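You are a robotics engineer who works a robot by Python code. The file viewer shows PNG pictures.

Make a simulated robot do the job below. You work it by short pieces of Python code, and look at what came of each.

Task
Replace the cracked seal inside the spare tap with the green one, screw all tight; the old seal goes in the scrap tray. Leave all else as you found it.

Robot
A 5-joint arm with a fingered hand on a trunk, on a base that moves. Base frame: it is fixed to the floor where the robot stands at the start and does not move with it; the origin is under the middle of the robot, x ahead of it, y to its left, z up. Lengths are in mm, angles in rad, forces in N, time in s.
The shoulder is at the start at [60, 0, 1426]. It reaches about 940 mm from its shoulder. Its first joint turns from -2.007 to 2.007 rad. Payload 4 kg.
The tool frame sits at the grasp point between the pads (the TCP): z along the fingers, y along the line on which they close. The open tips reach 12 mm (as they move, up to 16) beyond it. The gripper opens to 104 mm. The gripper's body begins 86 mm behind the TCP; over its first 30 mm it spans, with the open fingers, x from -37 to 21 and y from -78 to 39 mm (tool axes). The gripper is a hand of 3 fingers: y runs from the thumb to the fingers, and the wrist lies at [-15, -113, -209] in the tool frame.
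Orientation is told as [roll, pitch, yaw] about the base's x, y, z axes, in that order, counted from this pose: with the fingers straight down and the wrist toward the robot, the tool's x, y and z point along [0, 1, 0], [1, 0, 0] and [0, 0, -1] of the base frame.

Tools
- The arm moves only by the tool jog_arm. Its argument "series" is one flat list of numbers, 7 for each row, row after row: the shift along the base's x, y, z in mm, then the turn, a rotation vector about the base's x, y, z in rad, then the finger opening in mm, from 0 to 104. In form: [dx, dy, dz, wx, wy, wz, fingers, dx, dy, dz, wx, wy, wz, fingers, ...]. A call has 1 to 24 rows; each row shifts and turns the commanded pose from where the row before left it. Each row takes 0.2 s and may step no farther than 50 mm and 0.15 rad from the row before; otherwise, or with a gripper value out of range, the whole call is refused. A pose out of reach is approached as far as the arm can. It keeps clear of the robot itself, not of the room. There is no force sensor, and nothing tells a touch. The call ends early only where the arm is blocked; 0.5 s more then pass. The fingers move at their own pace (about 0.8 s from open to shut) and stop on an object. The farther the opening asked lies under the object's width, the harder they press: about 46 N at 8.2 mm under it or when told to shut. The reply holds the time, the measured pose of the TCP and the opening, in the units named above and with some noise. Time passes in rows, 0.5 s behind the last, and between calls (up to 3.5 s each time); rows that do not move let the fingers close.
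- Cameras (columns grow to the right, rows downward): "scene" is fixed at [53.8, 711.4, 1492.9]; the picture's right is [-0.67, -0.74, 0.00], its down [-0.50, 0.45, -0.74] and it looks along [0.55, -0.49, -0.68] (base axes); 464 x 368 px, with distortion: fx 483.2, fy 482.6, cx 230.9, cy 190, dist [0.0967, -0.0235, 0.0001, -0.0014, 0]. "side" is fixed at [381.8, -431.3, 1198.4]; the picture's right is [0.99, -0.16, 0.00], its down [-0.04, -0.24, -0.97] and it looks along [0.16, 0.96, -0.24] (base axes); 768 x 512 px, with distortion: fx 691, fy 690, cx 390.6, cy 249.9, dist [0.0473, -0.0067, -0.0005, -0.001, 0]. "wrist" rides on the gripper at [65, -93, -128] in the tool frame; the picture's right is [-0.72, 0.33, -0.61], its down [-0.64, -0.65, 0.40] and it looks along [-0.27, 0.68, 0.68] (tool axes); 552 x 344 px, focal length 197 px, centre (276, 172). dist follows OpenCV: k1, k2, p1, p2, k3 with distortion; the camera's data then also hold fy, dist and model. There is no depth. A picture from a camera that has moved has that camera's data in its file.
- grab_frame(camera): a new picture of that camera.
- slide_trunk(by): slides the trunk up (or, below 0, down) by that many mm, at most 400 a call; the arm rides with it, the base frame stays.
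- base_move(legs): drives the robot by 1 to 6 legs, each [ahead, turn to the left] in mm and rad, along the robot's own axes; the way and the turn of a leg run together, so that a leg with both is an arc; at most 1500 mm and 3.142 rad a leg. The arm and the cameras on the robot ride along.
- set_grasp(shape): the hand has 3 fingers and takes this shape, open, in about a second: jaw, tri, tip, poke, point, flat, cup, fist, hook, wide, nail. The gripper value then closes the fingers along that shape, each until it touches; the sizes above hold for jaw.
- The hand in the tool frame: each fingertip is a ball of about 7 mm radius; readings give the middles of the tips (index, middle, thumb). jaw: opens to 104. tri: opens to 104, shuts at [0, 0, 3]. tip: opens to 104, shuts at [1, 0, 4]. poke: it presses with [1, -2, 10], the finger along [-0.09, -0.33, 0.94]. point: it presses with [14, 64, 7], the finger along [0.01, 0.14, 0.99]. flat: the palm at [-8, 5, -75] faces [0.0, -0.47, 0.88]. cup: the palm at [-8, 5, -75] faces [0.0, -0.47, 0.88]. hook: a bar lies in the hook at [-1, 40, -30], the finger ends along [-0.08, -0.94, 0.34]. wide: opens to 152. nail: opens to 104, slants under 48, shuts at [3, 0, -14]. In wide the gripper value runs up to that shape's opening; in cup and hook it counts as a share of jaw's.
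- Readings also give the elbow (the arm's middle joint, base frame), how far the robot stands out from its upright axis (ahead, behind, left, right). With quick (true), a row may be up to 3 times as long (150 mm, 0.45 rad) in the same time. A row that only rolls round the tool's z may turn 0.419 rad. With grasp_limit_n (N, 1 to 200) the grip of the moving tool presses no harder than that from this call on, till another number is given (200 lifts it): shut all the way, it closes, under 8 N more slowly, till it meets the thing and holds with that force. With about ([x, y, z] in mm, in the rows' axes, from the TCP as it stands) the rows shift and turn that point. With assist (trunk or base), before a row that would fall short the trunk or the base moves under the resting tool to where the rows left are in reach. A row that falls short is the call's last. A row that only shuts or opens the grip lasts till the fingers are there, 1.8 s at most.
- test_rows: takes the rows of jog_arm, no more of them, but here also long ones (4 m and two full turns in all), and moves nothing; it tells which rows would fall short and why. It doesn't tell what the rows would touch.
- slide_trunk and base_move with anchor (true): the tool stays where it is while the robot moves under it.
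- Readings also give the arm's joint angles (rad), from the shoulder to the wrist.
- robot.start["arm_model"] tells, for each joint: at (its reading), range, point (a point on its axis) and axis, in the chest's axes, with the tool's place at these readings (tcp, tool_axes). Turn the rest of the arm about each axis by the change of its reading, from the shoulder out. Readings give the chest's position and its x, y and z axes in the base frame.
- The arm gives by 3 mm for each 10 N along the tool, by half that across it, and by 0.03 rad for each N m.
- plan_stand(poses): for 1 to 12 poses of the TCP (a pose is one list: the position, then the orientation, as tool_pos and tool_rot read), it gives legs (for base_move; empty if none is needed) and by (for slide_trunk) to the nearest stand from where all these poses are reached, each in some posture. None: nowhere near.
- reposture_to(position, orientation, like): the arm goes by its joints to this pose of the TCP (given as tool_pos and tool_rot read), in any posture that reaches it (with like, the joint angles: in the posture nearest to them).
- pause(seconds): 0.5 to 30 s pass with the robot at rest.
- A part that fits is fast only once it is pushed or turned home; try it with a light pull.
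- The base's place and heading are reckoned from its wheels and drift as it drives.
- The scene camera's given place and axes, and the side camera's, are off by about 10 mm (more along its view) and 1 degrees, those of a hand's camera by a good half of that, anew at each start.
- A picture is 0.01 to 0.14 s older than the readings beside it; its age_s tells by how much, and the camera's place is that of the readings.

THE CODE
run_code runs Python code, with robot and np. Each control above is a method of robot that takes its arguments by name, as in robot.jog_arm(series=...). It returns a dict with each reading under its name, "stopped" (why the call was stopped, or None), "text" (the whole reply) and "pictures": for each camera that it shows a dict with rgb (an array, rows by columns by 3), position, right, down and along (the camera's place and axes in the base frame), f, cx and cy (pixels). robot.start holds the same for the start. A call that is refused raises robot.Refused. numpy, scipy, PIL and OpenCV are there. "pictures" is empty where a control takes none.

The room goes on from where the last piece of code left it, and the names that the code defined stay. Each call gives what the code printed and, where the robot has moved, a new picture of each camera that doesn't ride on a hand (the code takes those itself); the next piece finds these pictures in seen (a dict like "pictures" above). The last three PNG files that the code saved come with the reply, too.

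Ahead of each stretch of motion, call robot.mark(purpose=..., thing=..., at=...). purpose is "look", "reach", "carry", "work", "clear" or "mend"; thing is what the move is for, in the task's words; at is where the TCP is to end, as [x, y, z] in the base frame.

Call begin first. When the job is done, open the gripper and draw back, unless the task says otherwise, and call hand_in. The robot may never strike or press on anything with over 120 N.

Request:
begin()

```text
The code runs in /workdir/runs/start0.
clock: 0.0
tool_pos: [343.6, 26.1, 956.2]
tool_rot: [0.052, -0.496, -0.01]
width: 103.7
shape: jaw
fingertips: [[5.7, 58.1, 2.3], [-12.2, 59.5, 3.2], [-0.3, -59.3, 1.9]]
joint angles: [-0.033, 1.709, 0.0, 2.302, 0.0, -2.011, 0.051]
elbow: [391.5, 9.5, 1344.4]
trunk travel left (down, up): [-939.0, 51.0]
robot x, y, heading: [-0.0, 0.7, 0.001]
stands out: [463.0, 286.0, 326.0, 326.0]
chest position: [1.0, -1.2, 1426.6]
chest axes: [[1.0, 0.0, 0.0], [0.0, 1.0, -0.0001], [0.0, 0.0001, 1.0]]
at 0 s; pictures: scene, side
```

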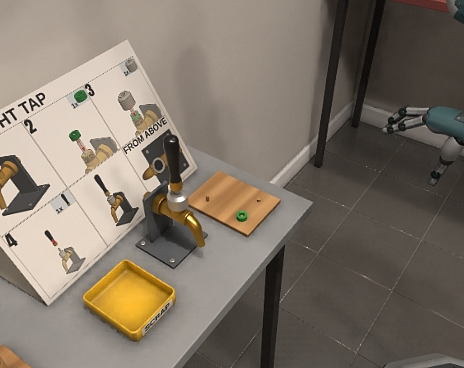

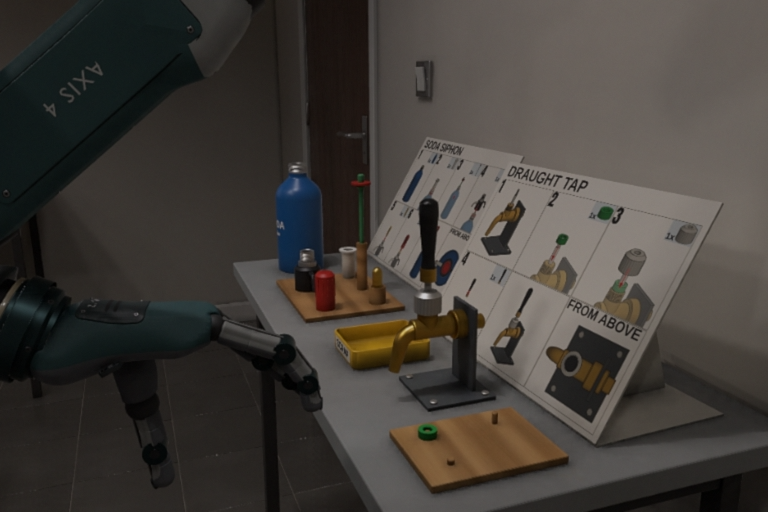

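```python
import numpy as np, cv2
from PIL import Image
s=robot.start
for k,v in s.items():
    if k not in('pictures','text'): print(k,v)
for n,p in s['pictures'].items():
    print(n,{k:(v if k!='rgb' else v.shape) for k,v in p.items()})
def save(rgb,name,box=None,sc=3,gain=1.0):
    im=np.clip(rgb.astype(float)*gain,0,255).astype(np.uint8)
    if box: im=im[box[1]:box[3],box[0]:box[2]]
    im=cv2.resize(im,None,fx=sc,fy=sc,interpolation=cv2.INTER_CUBIC)
    Image.fromarray(im).save(name)
save(s['pictures']['side']['rgb'],'a.png',(370,130,740,500),3,1.6)
save(s['pictures']['scene']['rgb'],'b.png',(0,30,320,350),3.5,1.1)
w=robot.grab_frame(camera='wrist')
print(w.keys())
p=w['pictures']['wrist']
print({k:(v if k!='rgb' else v.shape) for k,v in p.items()})
save(p['rgb'],'c.png',None,2,1.2)
```

```text
stopped None
clock 0.0
tool_pos [343.6, 26.1, 956.2]
tool_rot [0.052, -0.496, -0.01]
width 103.7
shape jaw
fingertips [[5.7, 58.1, 2.3], [-12.2, 59.5, 3.2], [-0.3, -59.3, 1.9]]
joint angles [-0.033, 1.709, 0.0, 2.302, 0.0, -2.011, 0.051]
elbow [391.5, 9.5, 1344.4]
trunk travel left (down, up) [-939.0, 51.0]
robot x, y, heading [-0.0, 0.7, 0.001]
stands out [463.0, 286.0, 326.0, 326.0]
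chest position [1.0, -1.2, 1426.6]
chest axes [[1.0, 0.0, 0.0], [0.0, 1.0, -0.0001], [0.0, 0.0001, 1.0]]
arm_model {'at': [-0.03386, 1.7085, 0.0, 2.30139, 0.0, -2.0101, 0.05044], 'range': [[-1.95477, 1.95477], [-0.31416, 2.70526], [0.0, 0.0], [0.03491, 2.56563], [0.0, 0.0], [-2.00713, 2.00713], [-3.00197, 3.00197]], 'point': [[60.0, -0.1, -99.9], [60.0, -0.1, 0.1], [160.8, 3.3, -13.9], [390.8, 11.1, -83.5], [328.4, 9.0, -185.4], [144.4, 2.8, -341.2], [208.1, 4.9, -370.3]], 'axis': [[0.0, 0.0001, -1.0], [-0.0338, 0.9994, 0.0001], [0.0, 0.0, 0.0], [-0.0338, 0.9994, 0.0001], [0.0, 0.0, 0.0], [-0.0338, 0.9994, 0.0001], [0.9088, 0.0308, -0.416]], 'slides': [False, False, False, False, False, False, False], 'tcp': [343.5, 26.4, -470.5], 'tool_axes': [[-0.0128, 0.9989, 0.046], [0.8799, -0.0106, 0.475], [0.4749, 0.0465, -0.8788]]}
scene {'position': array([  53.8,  711.4, 1492.9]), 'right': array([-0.6701, -0.7422,  0.    ]), 'down': array([-0.502 ,  0.4532, -0.7366]), 'along': array([ 0.5468, -0.4937, -0.6763]), 'f': 483.2, 'cx': 230.9, 'cy': 190.0, 'fy': 482.6, 'dist': array([ 0.0967, -0.0235,  0.0001, -0.0014,  0.    ]), 'model': 'radial', 'age_s': 0.035, 'rgb': (368, 464, 3)}
wrist {'position': array([ 201.1,   85.9, 1027.7]), 'right': array([ 0.0048, -0.7508,  0.6605]), 'down': array([-0.3746, -0.6137, -0.695 ]), 'along': array([ 0.9271, -0.2441, -0.2842]), 'f': 197.4, 'cx': 276.0, 'cy': 172.0, 'age_s': 0.051, 'rgb': (344, 552, 3)}
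side {'position': array([ 381.8, -431.3, 1198.4]), 'right': array([ 0.9868, -0.1617,  0.    ]), 'down': array([-0.0394, -0.2402, -0.9699]), 'along': array([ 0.1568,  0.9572, -0.2434]), 'f': 691.0, 'cx': 390.6, 'cy': 249.9, 'fy': 690.0, 'dist': array([ 0.0473, -0.0067, -0.0005, -0.001 ,  0.    ]), 'model': 'radial', 'age_s': 0.055, 'rgb': (512, 768, 3)}
dict_keys(['stopped', 'text', 'taken', 'pictures'])
{'position': array([ 201.1,   85.9, 1027.7]), 'right': array([ 0.0048, -0.7508,  0.6605]), 'down': array([-0.3746, -0.6137, -0.695 ]), 'along': array([ 0.9271, -0.2441, -0.2842]), 'f': 197.4, 'cx': 276.0, 'cy': 172.0, 'age_s': 0.051, 'rgb': (344, 552, 3)}
at 0 s; pictures: a.png, b.png, c.png
```

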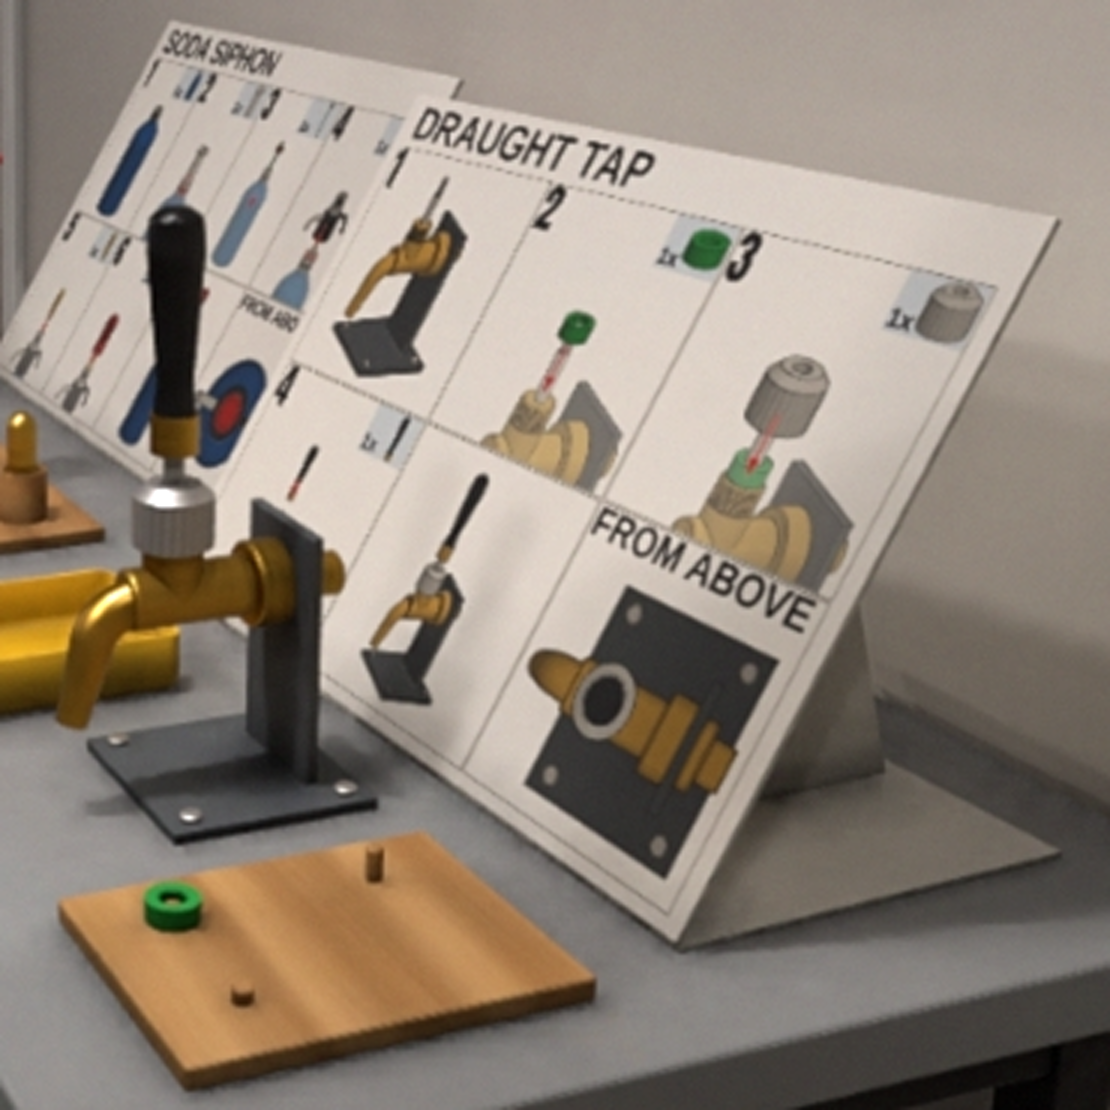

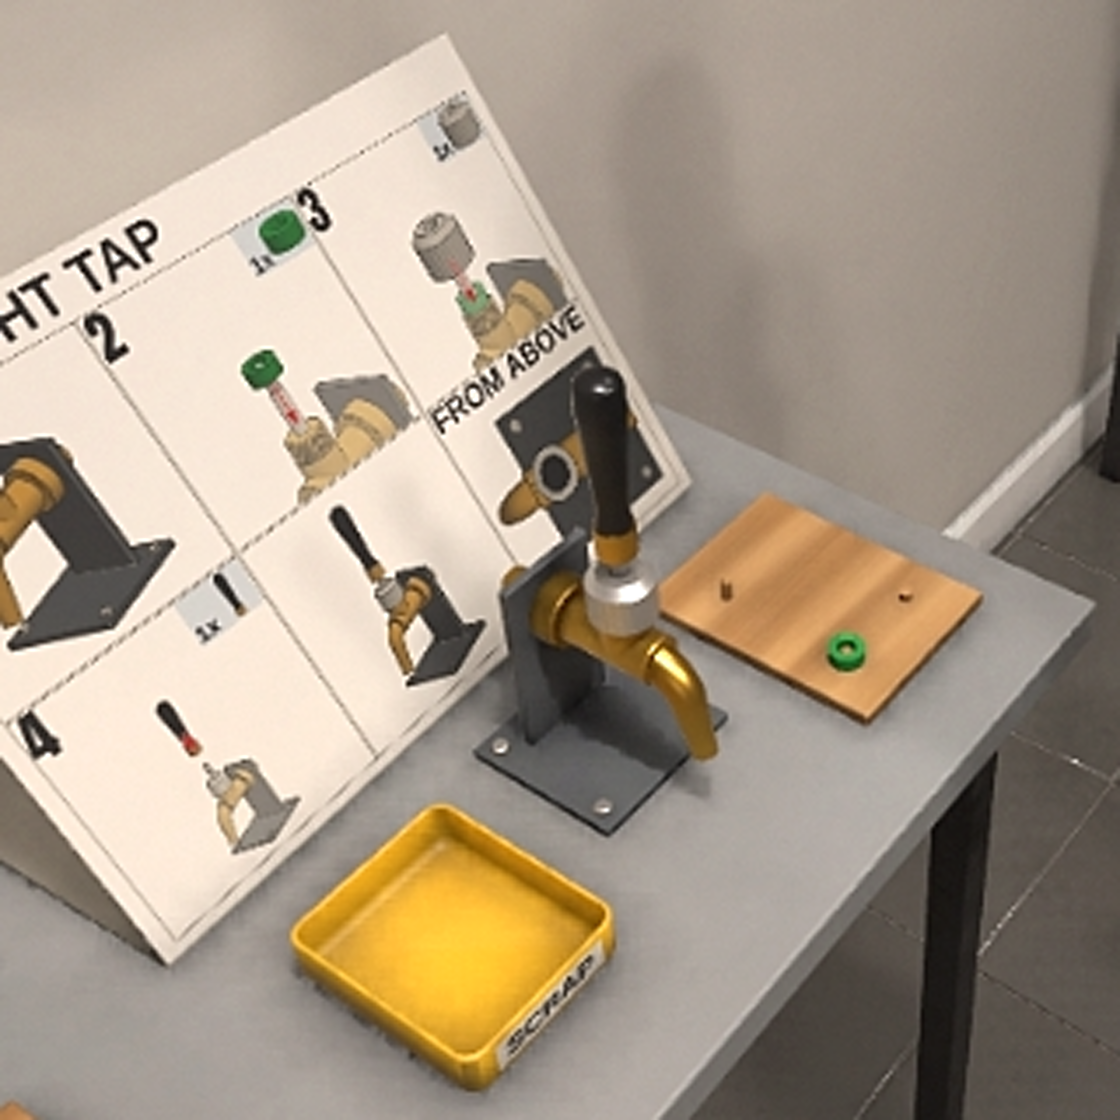

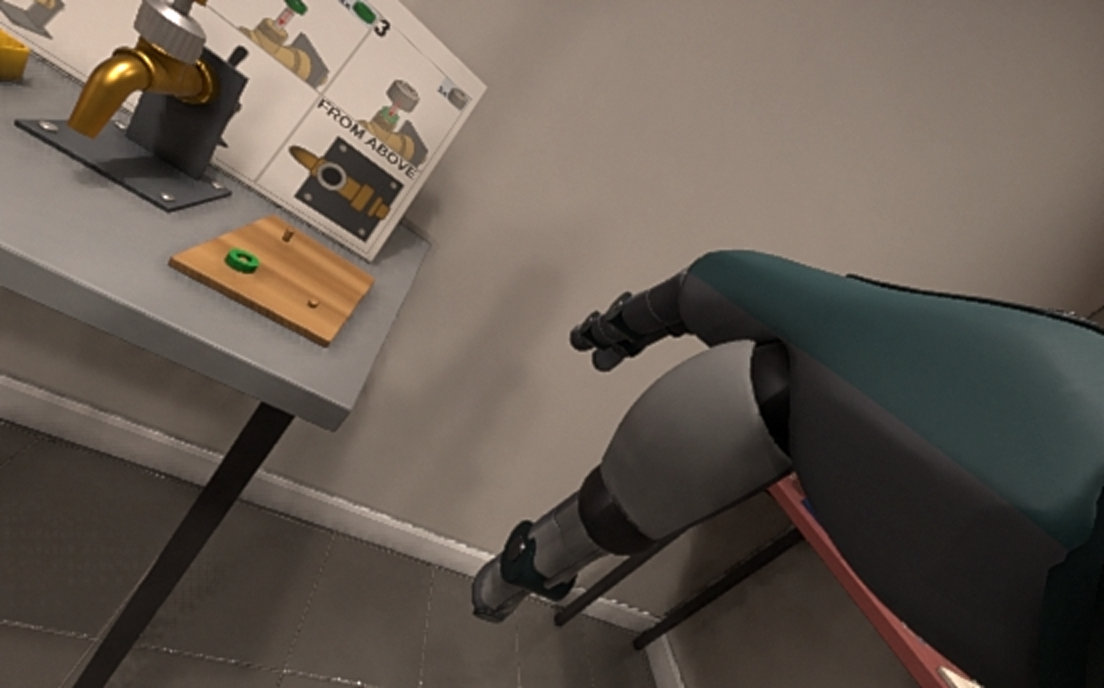

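```python
from scipy.spatial.transform import Rotation as Rot
from scipy.optimize import least_squares
def grab(cam,n=6):
    ims=[];ps=[]
    for i in range(n):
        p=robot.grab_frame(camera=cam)['pictures'][cam]; ims.append(p['rgb'].astype(float)); ps.append(p)
    q=dict(p); q['rgb']=np.mean(ims,0)
    for k in('position','right','down','along'): q[k]=np.mean([a[k] for a in ps],0)
    q['std']=np.std(ims,0).mean()
    return q
P0={c:grab(c,10) for c in('side','scene','wrist')}
print({c:P0[c]['std'] for c in P0})
def zoom(rgb,box,sc,gain=1.0,gamma=1.0,step=10,pts=None,lines=None):
    im=np.clip(255*(np.clip(rgb*gain,0,255)/255.)**gamma,0,255).astype(np.uint8)
    x0,y0,x1,y1=box
    im=cv2.resize(im[y0:y1,x0:x1],None,fx=sc,fy=sc,interpolation=cv2.INTER_CUBIC).copy()
    T=lambda u,v:(int(round((u-x0+.5)*sc-.5)),int(round((v-y0+.5)*sc-.5)))
    if step:
        for u in range((x0//step+1)*step,x1,step):
            a=T(u,y0)[0]; cv2.line(im,(a,0),(a,8),(0,255,255),1); cv2.putText(im,str(u),(a-12,20),0,0.4,(0,255,255),1)
        for v in range((y0//step+1)*step,y1,step):
            b=T(x0,v)[1]; cv2.line(im,(0,b),(8,b),(0,255,255),1); cv2.putText(im,str(v),(10,b+4),0,0.4,(0,255,255),1)
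    if pts is not None:
        for u,v in pts: cv2.circle(im,T(u,v),2,(255,0,0),-1)
    if lines is not None:
        for L in lines:
            cv2.polylines(im,[np.array([T(u,v) for u,v in L],np.int32)],False,(255,0,255),1,cv2.LINE_AA)
    return im
def sv(im,name): Image.fromarray(im).save(name)
sv(zoom(P0['side']['rgb'],(380,190,500,340),8,1.5,0.8),'a.png')
sv(zoom(P0['side']['rgb'],(380,360,580,500),6,1.5,0.8),'b.png')
sv(zoom(P0['scene']['rgb'],(125,125,295,280),7,1.0,0.9),'c.png')
```

```text
{'side': np.float64(0.7061940777664226), 'scene': np.float64(0.8430543404671675), 'wrist': np.float64(3.4333175119096553)}
at 0 s; pictures: a.png, b.png, c.png
```

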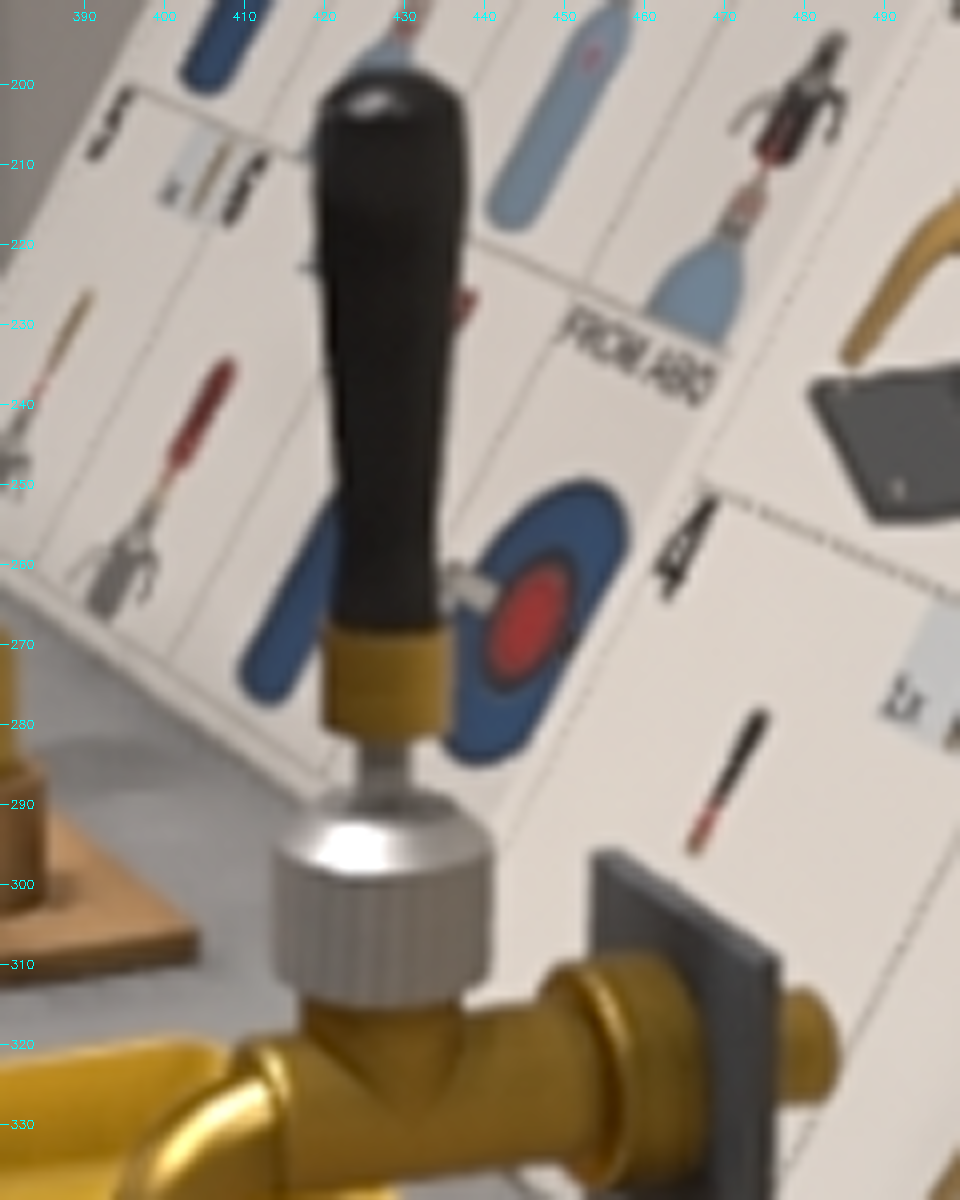

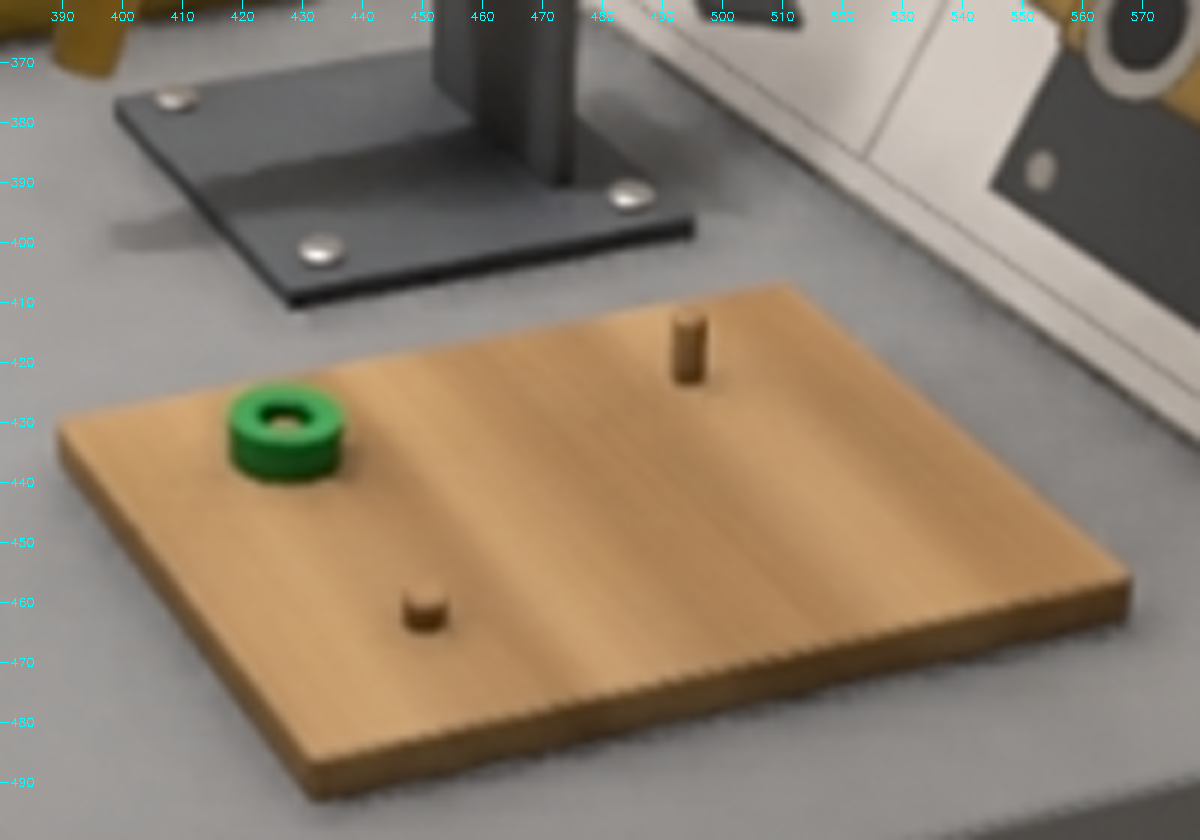

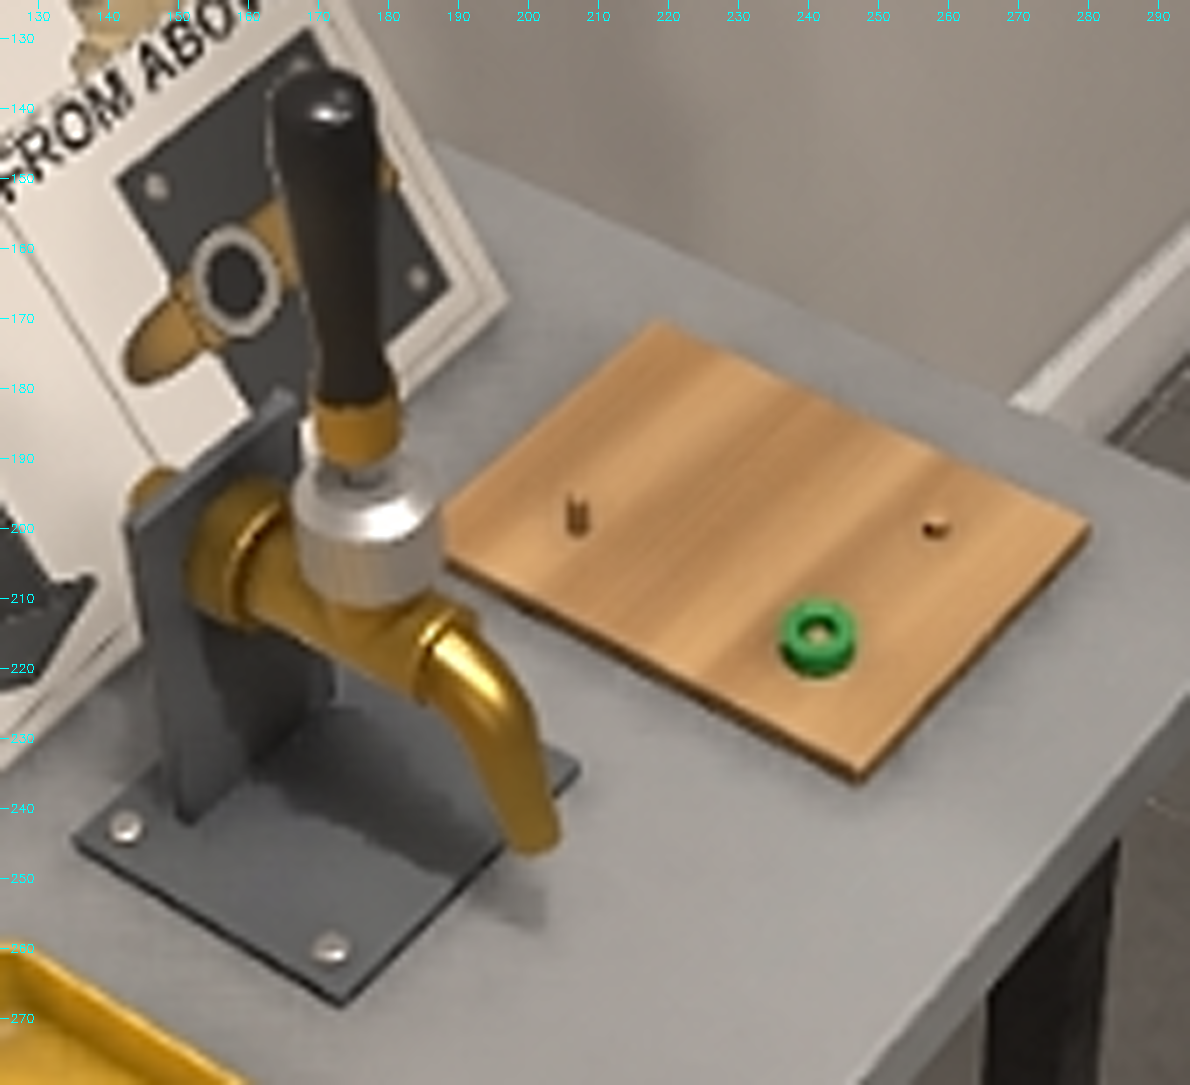

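```python
R0=np.array([[0,1,0],[1,0,0],[0,0,-1.]]).T
def Rtool(rpy): return Rot.from_euler('xyz',rpy).as_matrix()@R0
def rpy_of(R): return Rot.from_matrix(R@R0.T).as_euler('xyz')
print(Rtool(s['tool_rot']).T)
def proj(cam,X):
    X=np.atleast_2d(X)-cam['position']
    x=X@cam['right'];y=X@cam['down'];z=X@cam['along']
    x=x/z;y=y/z
    if 'dist' in cam and cam.get('dist') is not None:
        k1,k2,p1,p2,k3=cam['dist'];r2=x*x+y*y;d=1+k1*r2+k2*r2**2+k3*r2**3
        x,y=x*d+2*p1*x*y+p2*(r2+2*x*x),y*d+p1*(r2+2*y*y)+2*p2*x*y
    return np.stack([cam['f']*x+cam['cx'],cam.get('fy',cam['f'])*y+cam['cy']],-1)
def ray(cam,uv):
    K=np.array([[cam['f'],0,cam['cx']],[0,cam.get('fy',cam['f']),cam['cy']],[0,0,1]])
    n=cv2.undistortPoints(np.array([[uv]],float),K,np.array(cam.get('dist',np.zeros(5)),float))[0,0]
    d=n[0]*cam['right']+n[1]*cam['down']+cam['along']; return d/np.linalg.norm(d)
def tipsW(r): return np.array(r['tool_pos'])+np.array(r['fingertips'])@Rtool(r['tool_rot']).T
tw=tipsW(s);print(tw)
for c in P0: print(c,proj(P0[c],tw))
sv(zoom(P0['wrist']['rgb'],(0,0,250,220),5,1.2,0.9),'a.png')
sv(zoom(P0['side']['rgb'],(100,290,340,500),5,2.0,0.7,pts=proj(P0['side'],tw)),'b.png')
sv(zoom(P0['scene']['rgb'],(364,90,464,200),9,1.4,0.8,pts=proj(P0['scene'],tw)),'c.png')
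```

```text
[[-0.01474869  0.99884573  0.04571304]
 [ 0.87944926 -0.00879479  0.47591138]
 [ 0.47576409  0.04722137 -0.87830443]]
[[395.70619213  31.39105276 982.09091545]
 [397.62961027  13.54190071 981.14845397]
 [292.35703502  26.41159768 926.2959627 ]]
side [[305.524207   386.24743019]
 [309.46334027 398.34206611]
 [159.45642113 473.69610312]]
scene [[385.73327824 131.86911514]
 [390.63323664 127.88194009]
 [431.34723704 182.63345065]]
wrist [[287.20735137 164.59916443]
 [298.71634324 174.90826361]
 [242.24934666 284.31829778]]
at 0 s; pictures: a.png, b.png, c.png
```

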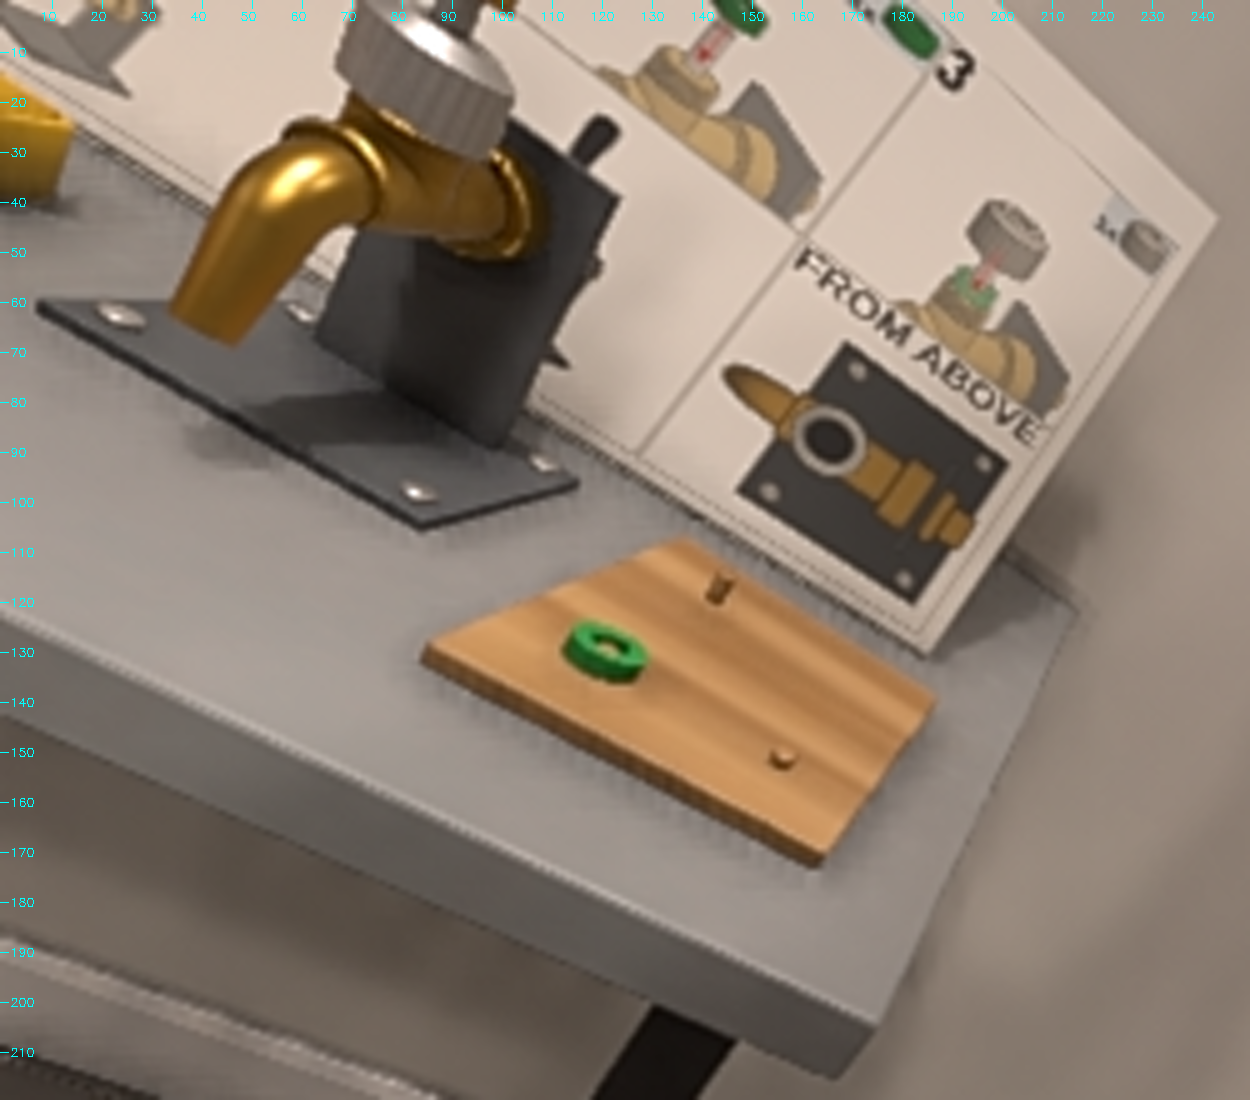

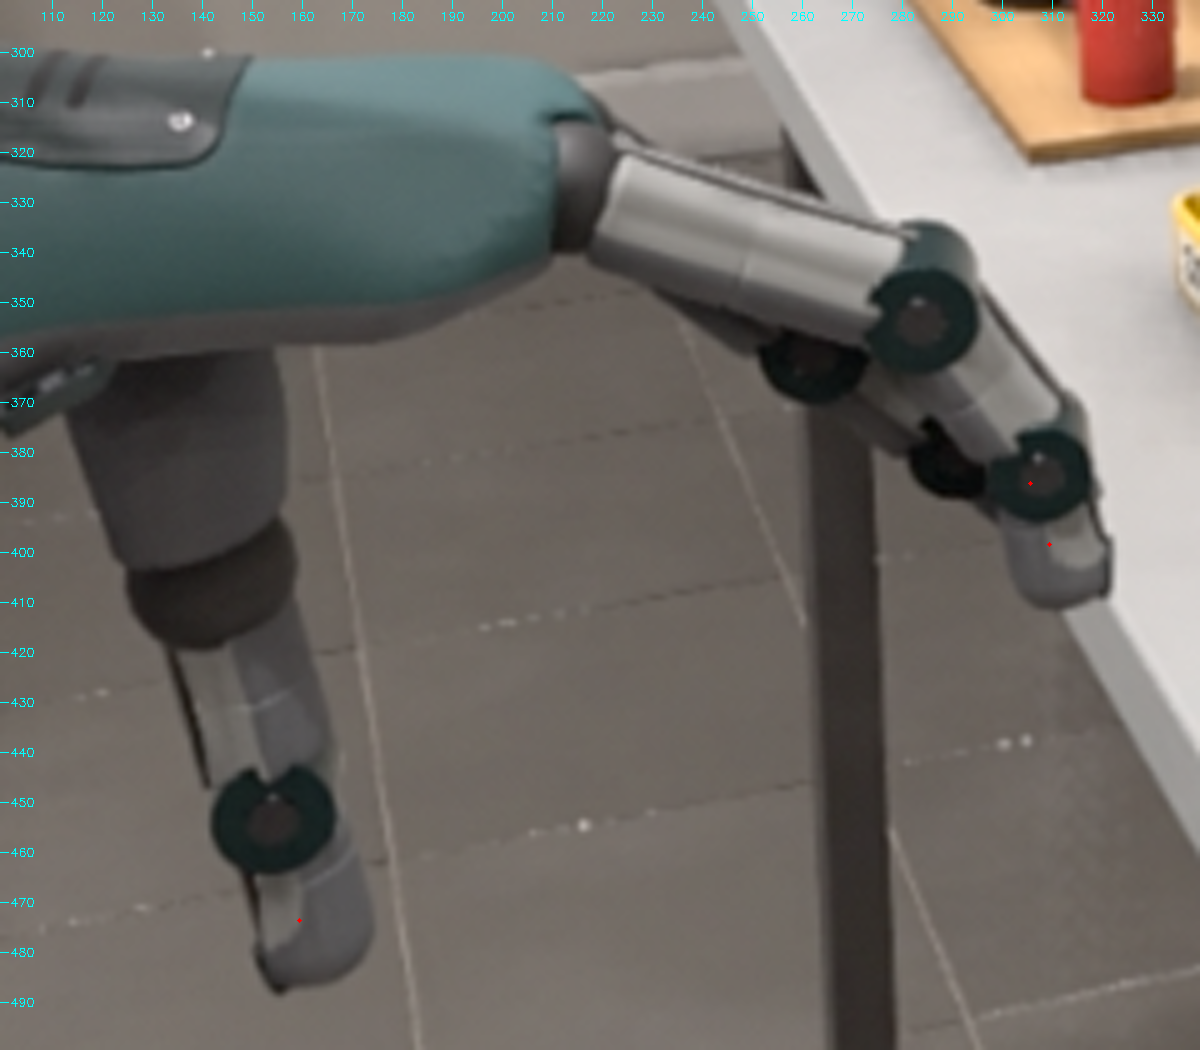

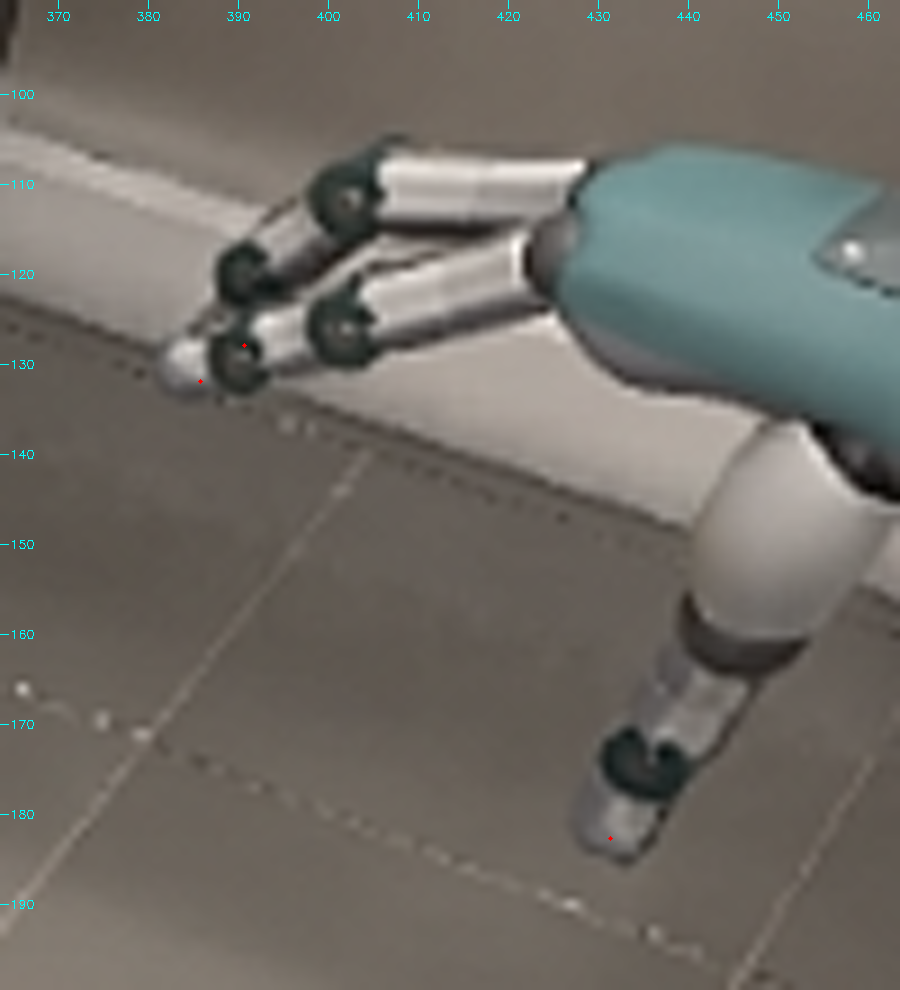

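```python
def Z(x0,y0,sc): return lambda X,Y:(x0+(X+.5)/sc-.5,y0+(Y+.5)/sc-.5)
zs=Z(380,360,6);zs2=Z(380,190,8);zc=Z(125,125,7);zw=Z(0,0,5)
OBS=[] # (camkey,name,uv,sigma)
def add(c,z,d,sg=0.5):
    for k,v in d.items(): OBS.append((c,k,z(*v),sg))
add('side',zs,dict(pFL=(116,101),pFR=(293,296),pBR=(693,218),sFL=(174,98),sFR=(321,250),sBR=(631,194),bFL=(58,428),bFR=(316,764),bBR=(1131,575),bBL=(788,283),seal=(286,414),tpT=(689,315),tpB=(689,378),spT=(425,597),spB=(425,622)))
add('scene',zc,dict(pFL=(341,1000),pFR=(580,765),pBL=(74,838),sFL=(331,947),sBL=(125,827),bFL=(860,775),bFR=(1090,522),bBR=(660,320),seal=(817,628),tpT=(577,497),tpB=(577,531),spT=(935,520),spB=(935,531)))
add('w0',zw,dict(pFL=(38,302),pFR=(421,522),pBR=(578,481),sFL=(121,315),sFR=(419,492),sBR=(544,461),sBL=(303,315),bFL=(427,647),bFR=(822,855),bBR=(937,699),bBL=(686,539),seal=(607,644),tpT=(725,574),tpB=(715,598),spT=(785,751),spB=(780,761),signTR=(1217,217),signBR=(930,657),tabFR=(877,1022)))
add('side',Z(370,130,3),dict(signTR=(1059,217),signBR=(678,947)),0.8)
add('scene',Z(0,30,3.5),dict(signTR=(446,34),signBR=(691,484),tabFR=(1094,601)),0.8)
add('side',zs2,dict(hTop=(392,78),bonTop=(384,800),upL=(597,851),upR=(760,960)),1.0)
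add('scene',zc,dict(hTop=(322,88),bonTop=(364,474),upL=(127,526),upR=(283,397)),1.0)
add('w0',zw,dict(upR=(618,199)),1.0)
KN=[('side',tw[1],Z(100,290,5)(1057,555),1.0),('side',tw[2],Z(100,290,5)(313,925),1.0),
    ('scene',tw[0],Z(364,90,9)(192,362),0.8),('scene',tw[2],Z(364,90,9)(612,825),0.8)]
CAM={'side':P0['side'],'scene':P0['scene'],'w0':P0['wrist']}
WT={'w0':(np.array(s['tool_pos']),Rtool(s['tool_rot']))}
def adj(cam,dp,dr):
    c=dict(cam);R=Rot.from_rotvec(dr).as_matrix()
    c['position']=cam['position']+dp
    for k in('right','down','along'): c[k]=R@cam[k]
    return c
def tri(obs,cams):
    A=np.zeros((3,3));b=np.zeros(3)
    for c,uv in obs:
        d=ray(cams[c],uv);M=np.eye(3)-np.outer(d,d);A+=M;b+=M@cams[c]['position']
    return np.linalg.solve(A+1e-9*np.eye(3),b)
def cams_of(x):
    C={'side':adj(CAM['side'],x[0:3],x[3:6]),'scene':adj(CAM['scene'],x[6:9],x[9:12])}
    for k,(p,R) in WT.items(): C[k]=adj(CAM[k],R@x[12:15],R@x[15:18])
    return C
def BA(extra=None,verbose=True):
    names=sorted(set(o[1] for o in OBS))
    X0=[]
    for n in names:
        ob=[(o[0],o[2]) for o in OBS if o[1]==n]
        if len(ob)>1: X0.append(tri(ob,CAM))
        else:
            d=ray(CAM[ob[0][0]],ob[0][1]);p=CAM[ob[0][0]]['position'];X0.append(p+d*(850-p[2])/d[2])
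    def res(x):
        C=cams_of(x);X=dict(zip(names,x[18:].reshape(-1,3)));r=[]
        for c,n,uv,sg in OBS: r+=list((proj(C[c],X[n])[0]-uv)/sg)
        for c,P,uv,sg in KN: r+=list((proj(C[c],P)[0]-uv)/sg)
        r+=list(x[0:3]/8)+list(x[3:6]/.012)+list(x[6:9]/8)+list(x[9:12]/.012)+list(x[12:15]/4)+list(x[15:18]/.008)
        for g in(['pFL','pFR','pBR','pBL'],['sFL','sFR','sBR','sBL'],['bFL','bFR','bBR','bBL','tpB','spB'],['upL','upR']):
            z=np.array([X[n][2] for n in g]);r+=list((z-z.mean())/.2)
        for a,b in(('tpT','tpB'),('spT','spB'),('hTop','bonTop')): r+=list((X[a]-X[b])[:2]/.2)
        if extra: r+=extra(C,X)
        return np.array(r)
    o=least_squares(res,np.r_[np.zeros(18),np.ravel(X0)],loss='soft_l1',x_scale='jac')
    X=dict(zip(names,o.x[18:].reshape(-1,3)))
    if verbose:
        print('rms',np.sqrt(np.mean(o.fun**2)),np.round(o.x[:18],4))
        cov=np.linalg.inv(o.jac.T@o.jac);sd=np.sqrt(np.diag(cov))[18:].reshape(-1,3)
        for n,e in zip(names,sd): print(n,np.round(X[n],1),np.round(e,1))
    return cams_of(o.x),X,o
np.set_printoptions(suppress=True,linewidth=160)
C,X,o=BA()
```

```text
rms 0.48565939123674473 [ 1.1776 -0.9937  5.1173 -0.0059  0.007   0.0015  2.7152 -3.1723 -0.3685  0.0064 -0.0015 -0.0062  0.8596  3.4762  0.9327  0.004   0.0159 -0.0027]
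bBL [647.8 301.6 807.3] [3.1 3.4 1.8]
bBR [671.5 187.3 807.3] [2.8 2.9 1.8]
bFL [492.9 271.1 807.2] [2.2 2.6 1.8]
bFR [517.4 155.5 807.3] [1.8 2.2 1.7]
bonTop [559.6 376.3 938.1] [2.7 3.5 2.1]
hTop [ 559.6  376.3 1052.9] [2.7 3.5 2. ]
pBL [621.8 439.5 802. ] [3.7 3.8 2.1]
pBR [641.2 343.2 802. ] [3.3 3.5 2.1]
pFL [530.2 420.7 802. ] [3.  3.5 2.1]
pFR [550.  324.1 802. ] [2.7 3.  2.1]
sBL [612.7 428.6 805.5] [3.4 3.7 2.1]
sBR [629.6 349.9 805.6] [3.2 3.5 2.1]
sFL [542.8 413.3 805.6] [3.  3.4 2.1]
sFR [558.8 335.  805.6] [2.8 3.1 2.1]
seal [532.9 250.6 816.7] [2.2 2.6 1.8]
signBR [714.6 211.6 801.5] [3.3 3.4 2.2]
signTR [ 860.7  251.2 1061.4] [3.9 3.9 2.2]
spB [545.1 192.  807.4] [2.  2.4 1.7]
spT [545.1 191.9 813.1] [2.  2.4 1.7]
tabFR [474.1 105.1 797.9] [2.6 2.2 2.5]
tpB [616.2 267.7 807.4] [2.7 2.9 1.8]
tpT [616.2 267.7 820.8] [2.7 2.9 1.9]
upL [604.9 416.7 914.2] [3.3 3.9 2. ]
upR [617.  358.6 914.2] [3.3 3.6 2. ]
at 0 s; pictures: none, as the robot has not moved
```

```python
AX=X['hTop'][:2].copy()
def prof(cam,uv,ax):
    # point of the ray nearest to the vertical axis: signed radius, z
    d=ray(cam,uv);p=cam['position'];t=((ax-p[:2])@d[:2])/(d[:2]@d[:2]);Q=p+t*d
    n=np.array([d[1],-d[0]]);n/=np.linalg.norm(n)
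    return np.round([(Q[:2]-ax)@n,Q[2]],1)
for nm,(a,b,y) in dict(h1=(335,450,85),h2=(318,464,115),h3=(314,468,170),h4=(319,465,250),h5=(328,451,380),h6=(336,438,500),h7=(337,439,580),ferT=(323,452,622),ferB=(324,451,722),stem=(356,412,770),bonT=(274,495,848),bonB=(276,492,975),neck=(302,463,1015)).items():
    print(nm,prof(C['side'],zs2(a,y),AX),prof(C['side'],zs2(b,y),AX))
print('top',prof(C['side'],zs2(392,69),AX))
# tap body along its pipe axis
ux=X['pBR']-X['pFR'];ux[2]=0;ux/=np.linalg.norm(ux);uy=np.array([-ux[1],ux[0],0]);print('tap yaw',np.degrees(np.arctan2(ux[1],ux[0])))
def onplane(cam,uv,P,n):
    d=ray(cam,uv);p=cam['position'];return p+d*((P-p)@n)/(d@n)
A3=np.r_[AX,0]
for nm,q in dict(pipeTop=(500,1008),pipeBot=(500,1165),flTopF=(572,958),flTopB=(650,951),ring=(255,1040)).items():
    Q=onplane(C['side'],zs2(*q),A3,uy);print(nm,round((Q-A3)@ux,1),round(Q[2],1))
for n in('upL','upR','pFL','pFR','pBR','signBR','signTR'): print(n,round((X[n]-A3)@ux,1),round((X[n]-A3)@uy,1),round(X[n][2],1))
zh=Z(100,290,5);Rs=Rtool(s['tool_rot']);ps=np.array(s['tool_pos'])
for nm,q,xo in [('MCP',(585,180),-20),('PIP',(923,320),-20),('DIP',(1042,477),-19),('tip',(1057,555),-12),('tMCP',(210,590),0),('tIP',(272,822),-9),('ttip',(313,925),0),('iPIP',(812,350),-2),('iDIP',(955,460),-2)]:
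    Q=onplane(C['side'],zh(*q),ps+Rs[:,0]*xo,Rs[:,0]);print(nm,np.round(Rs.T@(Q-ps),1))
am=s['arm_model'];q0=np.array(am['at']);JP=np.array(am['point']);JA=np.array(am['axis'])
def FK(q,chest=np.array([0,0,1426.4])):
    R=np.eye(3);t=np.zeros(3)
    for i in(0,1,3,5,6):
        a=JA[i]/np.linalg.norm(JA[i]);Ri=Rot.from_rotvec(a*(q[i]-q0[i])).as_matrix()
        t=t+R@(JP[i]-Ri@JP[i]);R=R@Ri
    return R@np.array(am['tcp'])+t+chest,R@np.array(am['tool_axes']).T
TA=np.array(am['tool_axes']);aT=TA@JA[6];aT/=np.linalg.norm(aT);wT=TA@(JP[5]-np.array(am['tcp']))
print(aT,wT,FK(s['joint angles'])[0])
```

```text
h1 [  -8.3 1052. ] [   9.1 1052.1]
h2 [ -10.9 1047.4] [  11.2 1047.5]
h3 [ -11.5 1038.9] [  11.9 1039. ]
h4 [ -10.6 1026.5] [  11.6 1026.6]
h5 [  -9.2 1006. ] [   9.7 1006.1]
h6 [ -7.8 986.9] [  7.9 987. ]
h7 [ -7.6 974.1] [  8.2 974.2]
ferT [ -9.8 967.3] [ 10.3 967.5]
ferB [ -9.5 951. ] [ 10.3 951.2]
stem [ -4.5 943.2] [  4.3 943.3]
bonT [-17.3 930.3] [ 17.4 930.7]
bonB [-16.9 909.2] [ 17.2 909.6]
neck [-12.8 902.5] [ 12.7 902.8]
top [   0.3 1054.5]
tap yaw 11.791270082523123
pipeTop 20.5 901.0
pipeBot 20.8 874.2
flTopF 33.1 907.8
flTopB 47.0 907.1
ring -21.9 901.4
upL 52.5 30.3 914.2
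upR 52.6 -29.1 914.2
pFL -19.7 49.5 802.0
pFR -20.1 -49.1 802.0
pBR 73.1 -49.1 802.0
signBR 118.1 -192.9 801.5
signTR 269.2 -184.0 1061.4
MCP [-20.   38.  -81.2]
PIP [-20.   63.9 -40.6]
DIP [-19.   65.1 -11.2]
tip [-12.   59.2   3.8]
tMCP [  0.  -41.4 -50.3]
tIP [ -9.  -50.5 -19.6]
ttip [  0.  -59.4   1.5]
iPIP [ -2.   45.  -37.4]
iDIP [ -2.   52.7 -12. ]
[-0.00000252  0.6017747   0.7986659 ] [ -15.07776 -113.52043 -209.27883] [343.17125332  26.1639301  955.97496838]
at 0 s; pictures: none, as the robot has not moved
```

```python
SH=np.array([60.3,0.0])
Rv=np.array([[0,1,0],[aT[2],0,-aT[1]],[-aT[1],0,-aT[2]]]).T
G0=np.arctan2(aT[1],aT[2])   # roll-axis tilt with the fingers straight down
def Rz(a): return Rot.from_rotvec([0,0,a]).as_matrix()
def Ry(a): return Rot.from_rotvec([0,a,0]).as_matrix()
def pose(P,g,rho,pc=np.zeros(3)):
    "TCP pose that puts tool point pc on P, roll axis tilted g outward, roll rho"
    P=np.array(P,float);al=np.arctan2(P[1]-SH[1],P[0]-SH[0])
    for i in range(30):
        R=Rz(al)@Ry(-g)@Rz(-rho)@Rv;W=P+R@(wT-pc);al=np.arctan2(W[1]-SH[1],W[0]-SH[0])
    return P-R@pc,R
def gr_of(R):
    a=R@aT;al=np.arctan2(a[1],a[0]);g=np.arccos(-a[2]);M=Ry(g)@Rz(-al)@R@Rv.T
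    return g,-np.arctan2(M[1,0],M[0,0])
CMD={'p':np.array(s['tool_pos'],float),'R':Rtool(s['tool_rot']),'w':104.}
g_s,r_s=gr_of(CMD['R']);print(g_s,r_s,Rot.from_matrix(pose(CMD['p'],g_s,r_s)[1]@CMD['R'].T).as_rotvec())
def rows_of(path):
    p,R=CMD['p'],CMD['R'];rows=[]
    for (p2,R2,w) in path:
        rows.append(list(p2-p)+list(Rot.from_matrix(R2@R.T).as_rotvec())+[float(w)]);p,R=p2,R2
    return np.array(rows)
LOG=[]
def show(r):
    Rm=Rtool(r['tool_rot']);pm=np.array(r['tool_pos'])
    print('t',r['clock'],'stop',r['stopped'],'pos',pm,'dpos',np.round(pm-CMD['p'],1),'drot',np.round(Rot.from_matrix(Rm@CMD['R'].T).as_rotvec(),4),'w',r['width'])
    print('   tips',r['fingertips'],'q',r['joint angles'],'chest',r['chest position'])
def run(path,test=False,**kw):
    rows=rows_of(path)
    print('rows',len(rows),'max step',np.linalg.norm(rows[:,:3],axis=1).max().round(1),np.linalg.norm(rows[:,3:6],axis=1).max().round(3))
    if test:
        print(robot.test_rows(series=[float(v) for v in rows[:24].ravel()])['text']);return
    assert len(rows)<=24
    r=robot.jog_arm(series=[float(v) for v in rows.ravel()],**kw)
    CMD['p'],CMD['R'],CMD['w']=path[-1]
    LOG.append((r,dict(CMD)));show(r)
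    if r['stopped']: print(r['text'])
    return r
def ease(n,a=0.25):
    t=(np.arange(n)+.5)/n;v=np.minimum(1,np.minimum(t,1-t)/a+0.15);return np.cumsum(v)/v.sum()
def bez(pts,t):
    pts=[np.array(p,float) for p in pts]
    while len(pts)>1: pts=[(1-t)*a+t*b for a,b in zip(pts[:-1],pts[1:])]
    return pts[0]
pcH=np.array([-2.0,0,6.0])
PH=np.r_[AX,1040.]
pe,Re=pose(PH+[0,0,58],0,2.88,pcH)
path=[]
for t in ease(24,0.15):
    P=bez([CMD['p'],CMD['p']+[40,60,150],pe+[-50,-110,25],pe],t)
    path.append((*pose(P,g_s*(1-t),r_s+(2.88-r_s)*t),104+(70-104)*t))
print(np.round([p[0] for p in path]))
run(path,test=True)
```

```text
1.1427650590601643 0.050266013791135426 [-0.00000097  0.00000046 -0.72388261]
[[ 345.   29.  962.]
 [ 349.   34.  974.]
 [ 355.   43.  990.]
 [ 362.   54. 1007.]
 [ 371.   67. 1023.]
 [ 381.   81. 1037.]
 [ 391.   95. 1050.]
 [ 401.  111. 1062.]
 [ 412.  127. 1072.]
 [ 424.  145. 1081.]
 [ 436.  162. 1089.]
 [ 448.  180. 1095.]
 [ 460.  199. 1100.]
 [ 471.  218. 1105.]
 [ 483.  236. 1108.]
 [ 495.  255. 1110.]
 [ 506.  274. 1111.]
 [ 517.  292. 1112.]
 [ 527.  310. 1111.]
 [ 537.  328. 1110.]
 [ 546.  345. 1108.]
 [ 553.  359. 1106.]
 [ 557.  368. 1104.]
 [ 559.  372. 1103.]]
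rows 24 max step 22.6 0.72
would fall short: row 1, 2, 3, 4, 5, 6, 7, 8, 9, 10, 11, 12, 13, 14, 15, 16, 17, 18, 19, 20, 21, 22, 23, 24 (row 1: joint 4 at its end (1 is at the shoulder); short by 7.0 mm and 0.716 rad; another posture of the arm reaches the last pose; with assist the robot looks for a place from which the rows are in reach)
fingertips at the last pose, as now bent (base frame): [[536.0, 334.0, 1065.0], [523.0, 344.0, 1064.0], [589.0, 411.0, 1136.0]]
at 0 s; pictures: scene, side
```

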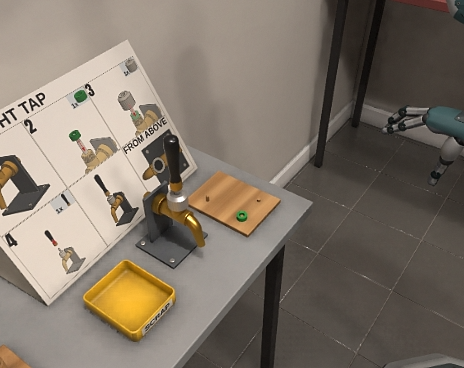

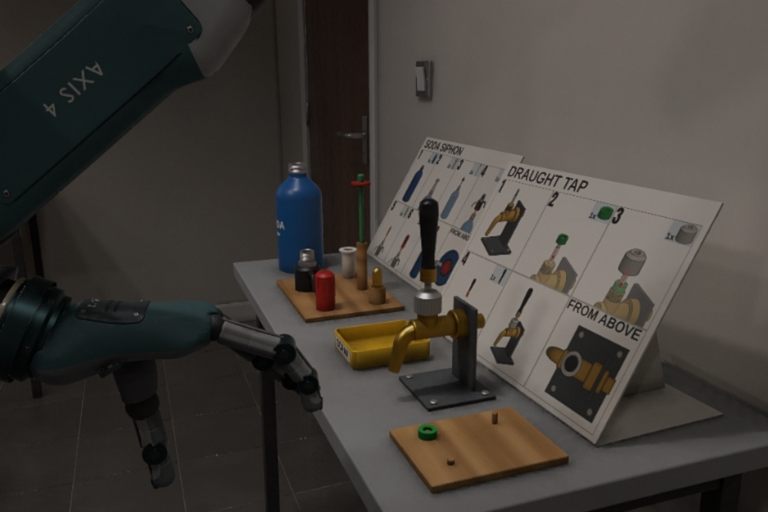

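```python
def pose(P,g,rho,pc=np.zeros(3)):
    P=np.array(P,float);d=P[:2]-SH;M=Ry(-g)@Rz(-rho)@Rv;o_=M@(wT-pc)
    al=np.arctan2(d[1],d[0])+np.arcsin(o_[1]/np.linalg.norm(d));R=Rz(al)@M
    return P-R@pc,R
print(Rot.from_matrix(pose(CMD['p'],g_s,r_s)[1]@CMD['R'].T).as_rotvec())
pe,Re=pose(PH+[0,0,58],0,2.88,pcH)
path=[]
for t in ease(24,0.15):
    P=bez([CMD['p'],CMD['p']+[70,50,130],pe+[-50,-110,25],pe],t)
    path.append((*pose(P,g_s*(1-t),r_s+(2.88-r_s)*t),104+(70-104)*t))
run(path,test=True)
T0=np.array(s['fingertips'])
for p,R,w in path[10:]:
    t=T0.copy();t[:,1]*= (w+14)/118;t[:,2]+=4
    W=p+t@R.T;print(np.round(W[:,2]),np.round(np.linalg.norm(W[:,:2]-AX,axis=1)))
```

```text
[-0.00000105  0.00000009 -0.0029692 ]
rows 24 max step 22.6 0.134
every row is in reach
fingertips at the last pose, as now bent (base frame): [[536.0, 334.0, 1065.0], [523.0, 344.0, 1064.0], [588.0, 410.0, 1136.0]]
[1060. 1049. 1096.] [252. 263. 236.]
[1063. 1053. 1107.] [233. 243. 211.]
[1066. 1056. 1116.] [214. 223. 186.]
[1068. 1059. 1124.] [195. 203. 161.]
[1070. 1062. 1130.] [176. 182. 135.]
[1072. 1065. 1134.] [156. 162. 111.]
[1073. 1067. 1137.] [137. 141.  86.]
[1074. 1069. 1138.] [118. 121.  62.]
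[1075. 1071. 1137.] [ 99. 101.  40.]
[1075. 1072. 1135.] [81. 81. 18.]
[1075. 1073. 1132.] [63. 63.  3.]
[1074. 1072. 1128.] [48. 48. 19.]
[1073. 1072. 1125.] [38. 39. 29.]
[1073. 1072. 1123.] [34. 35. 34.]
at 0 s; pictures: scene, side
```

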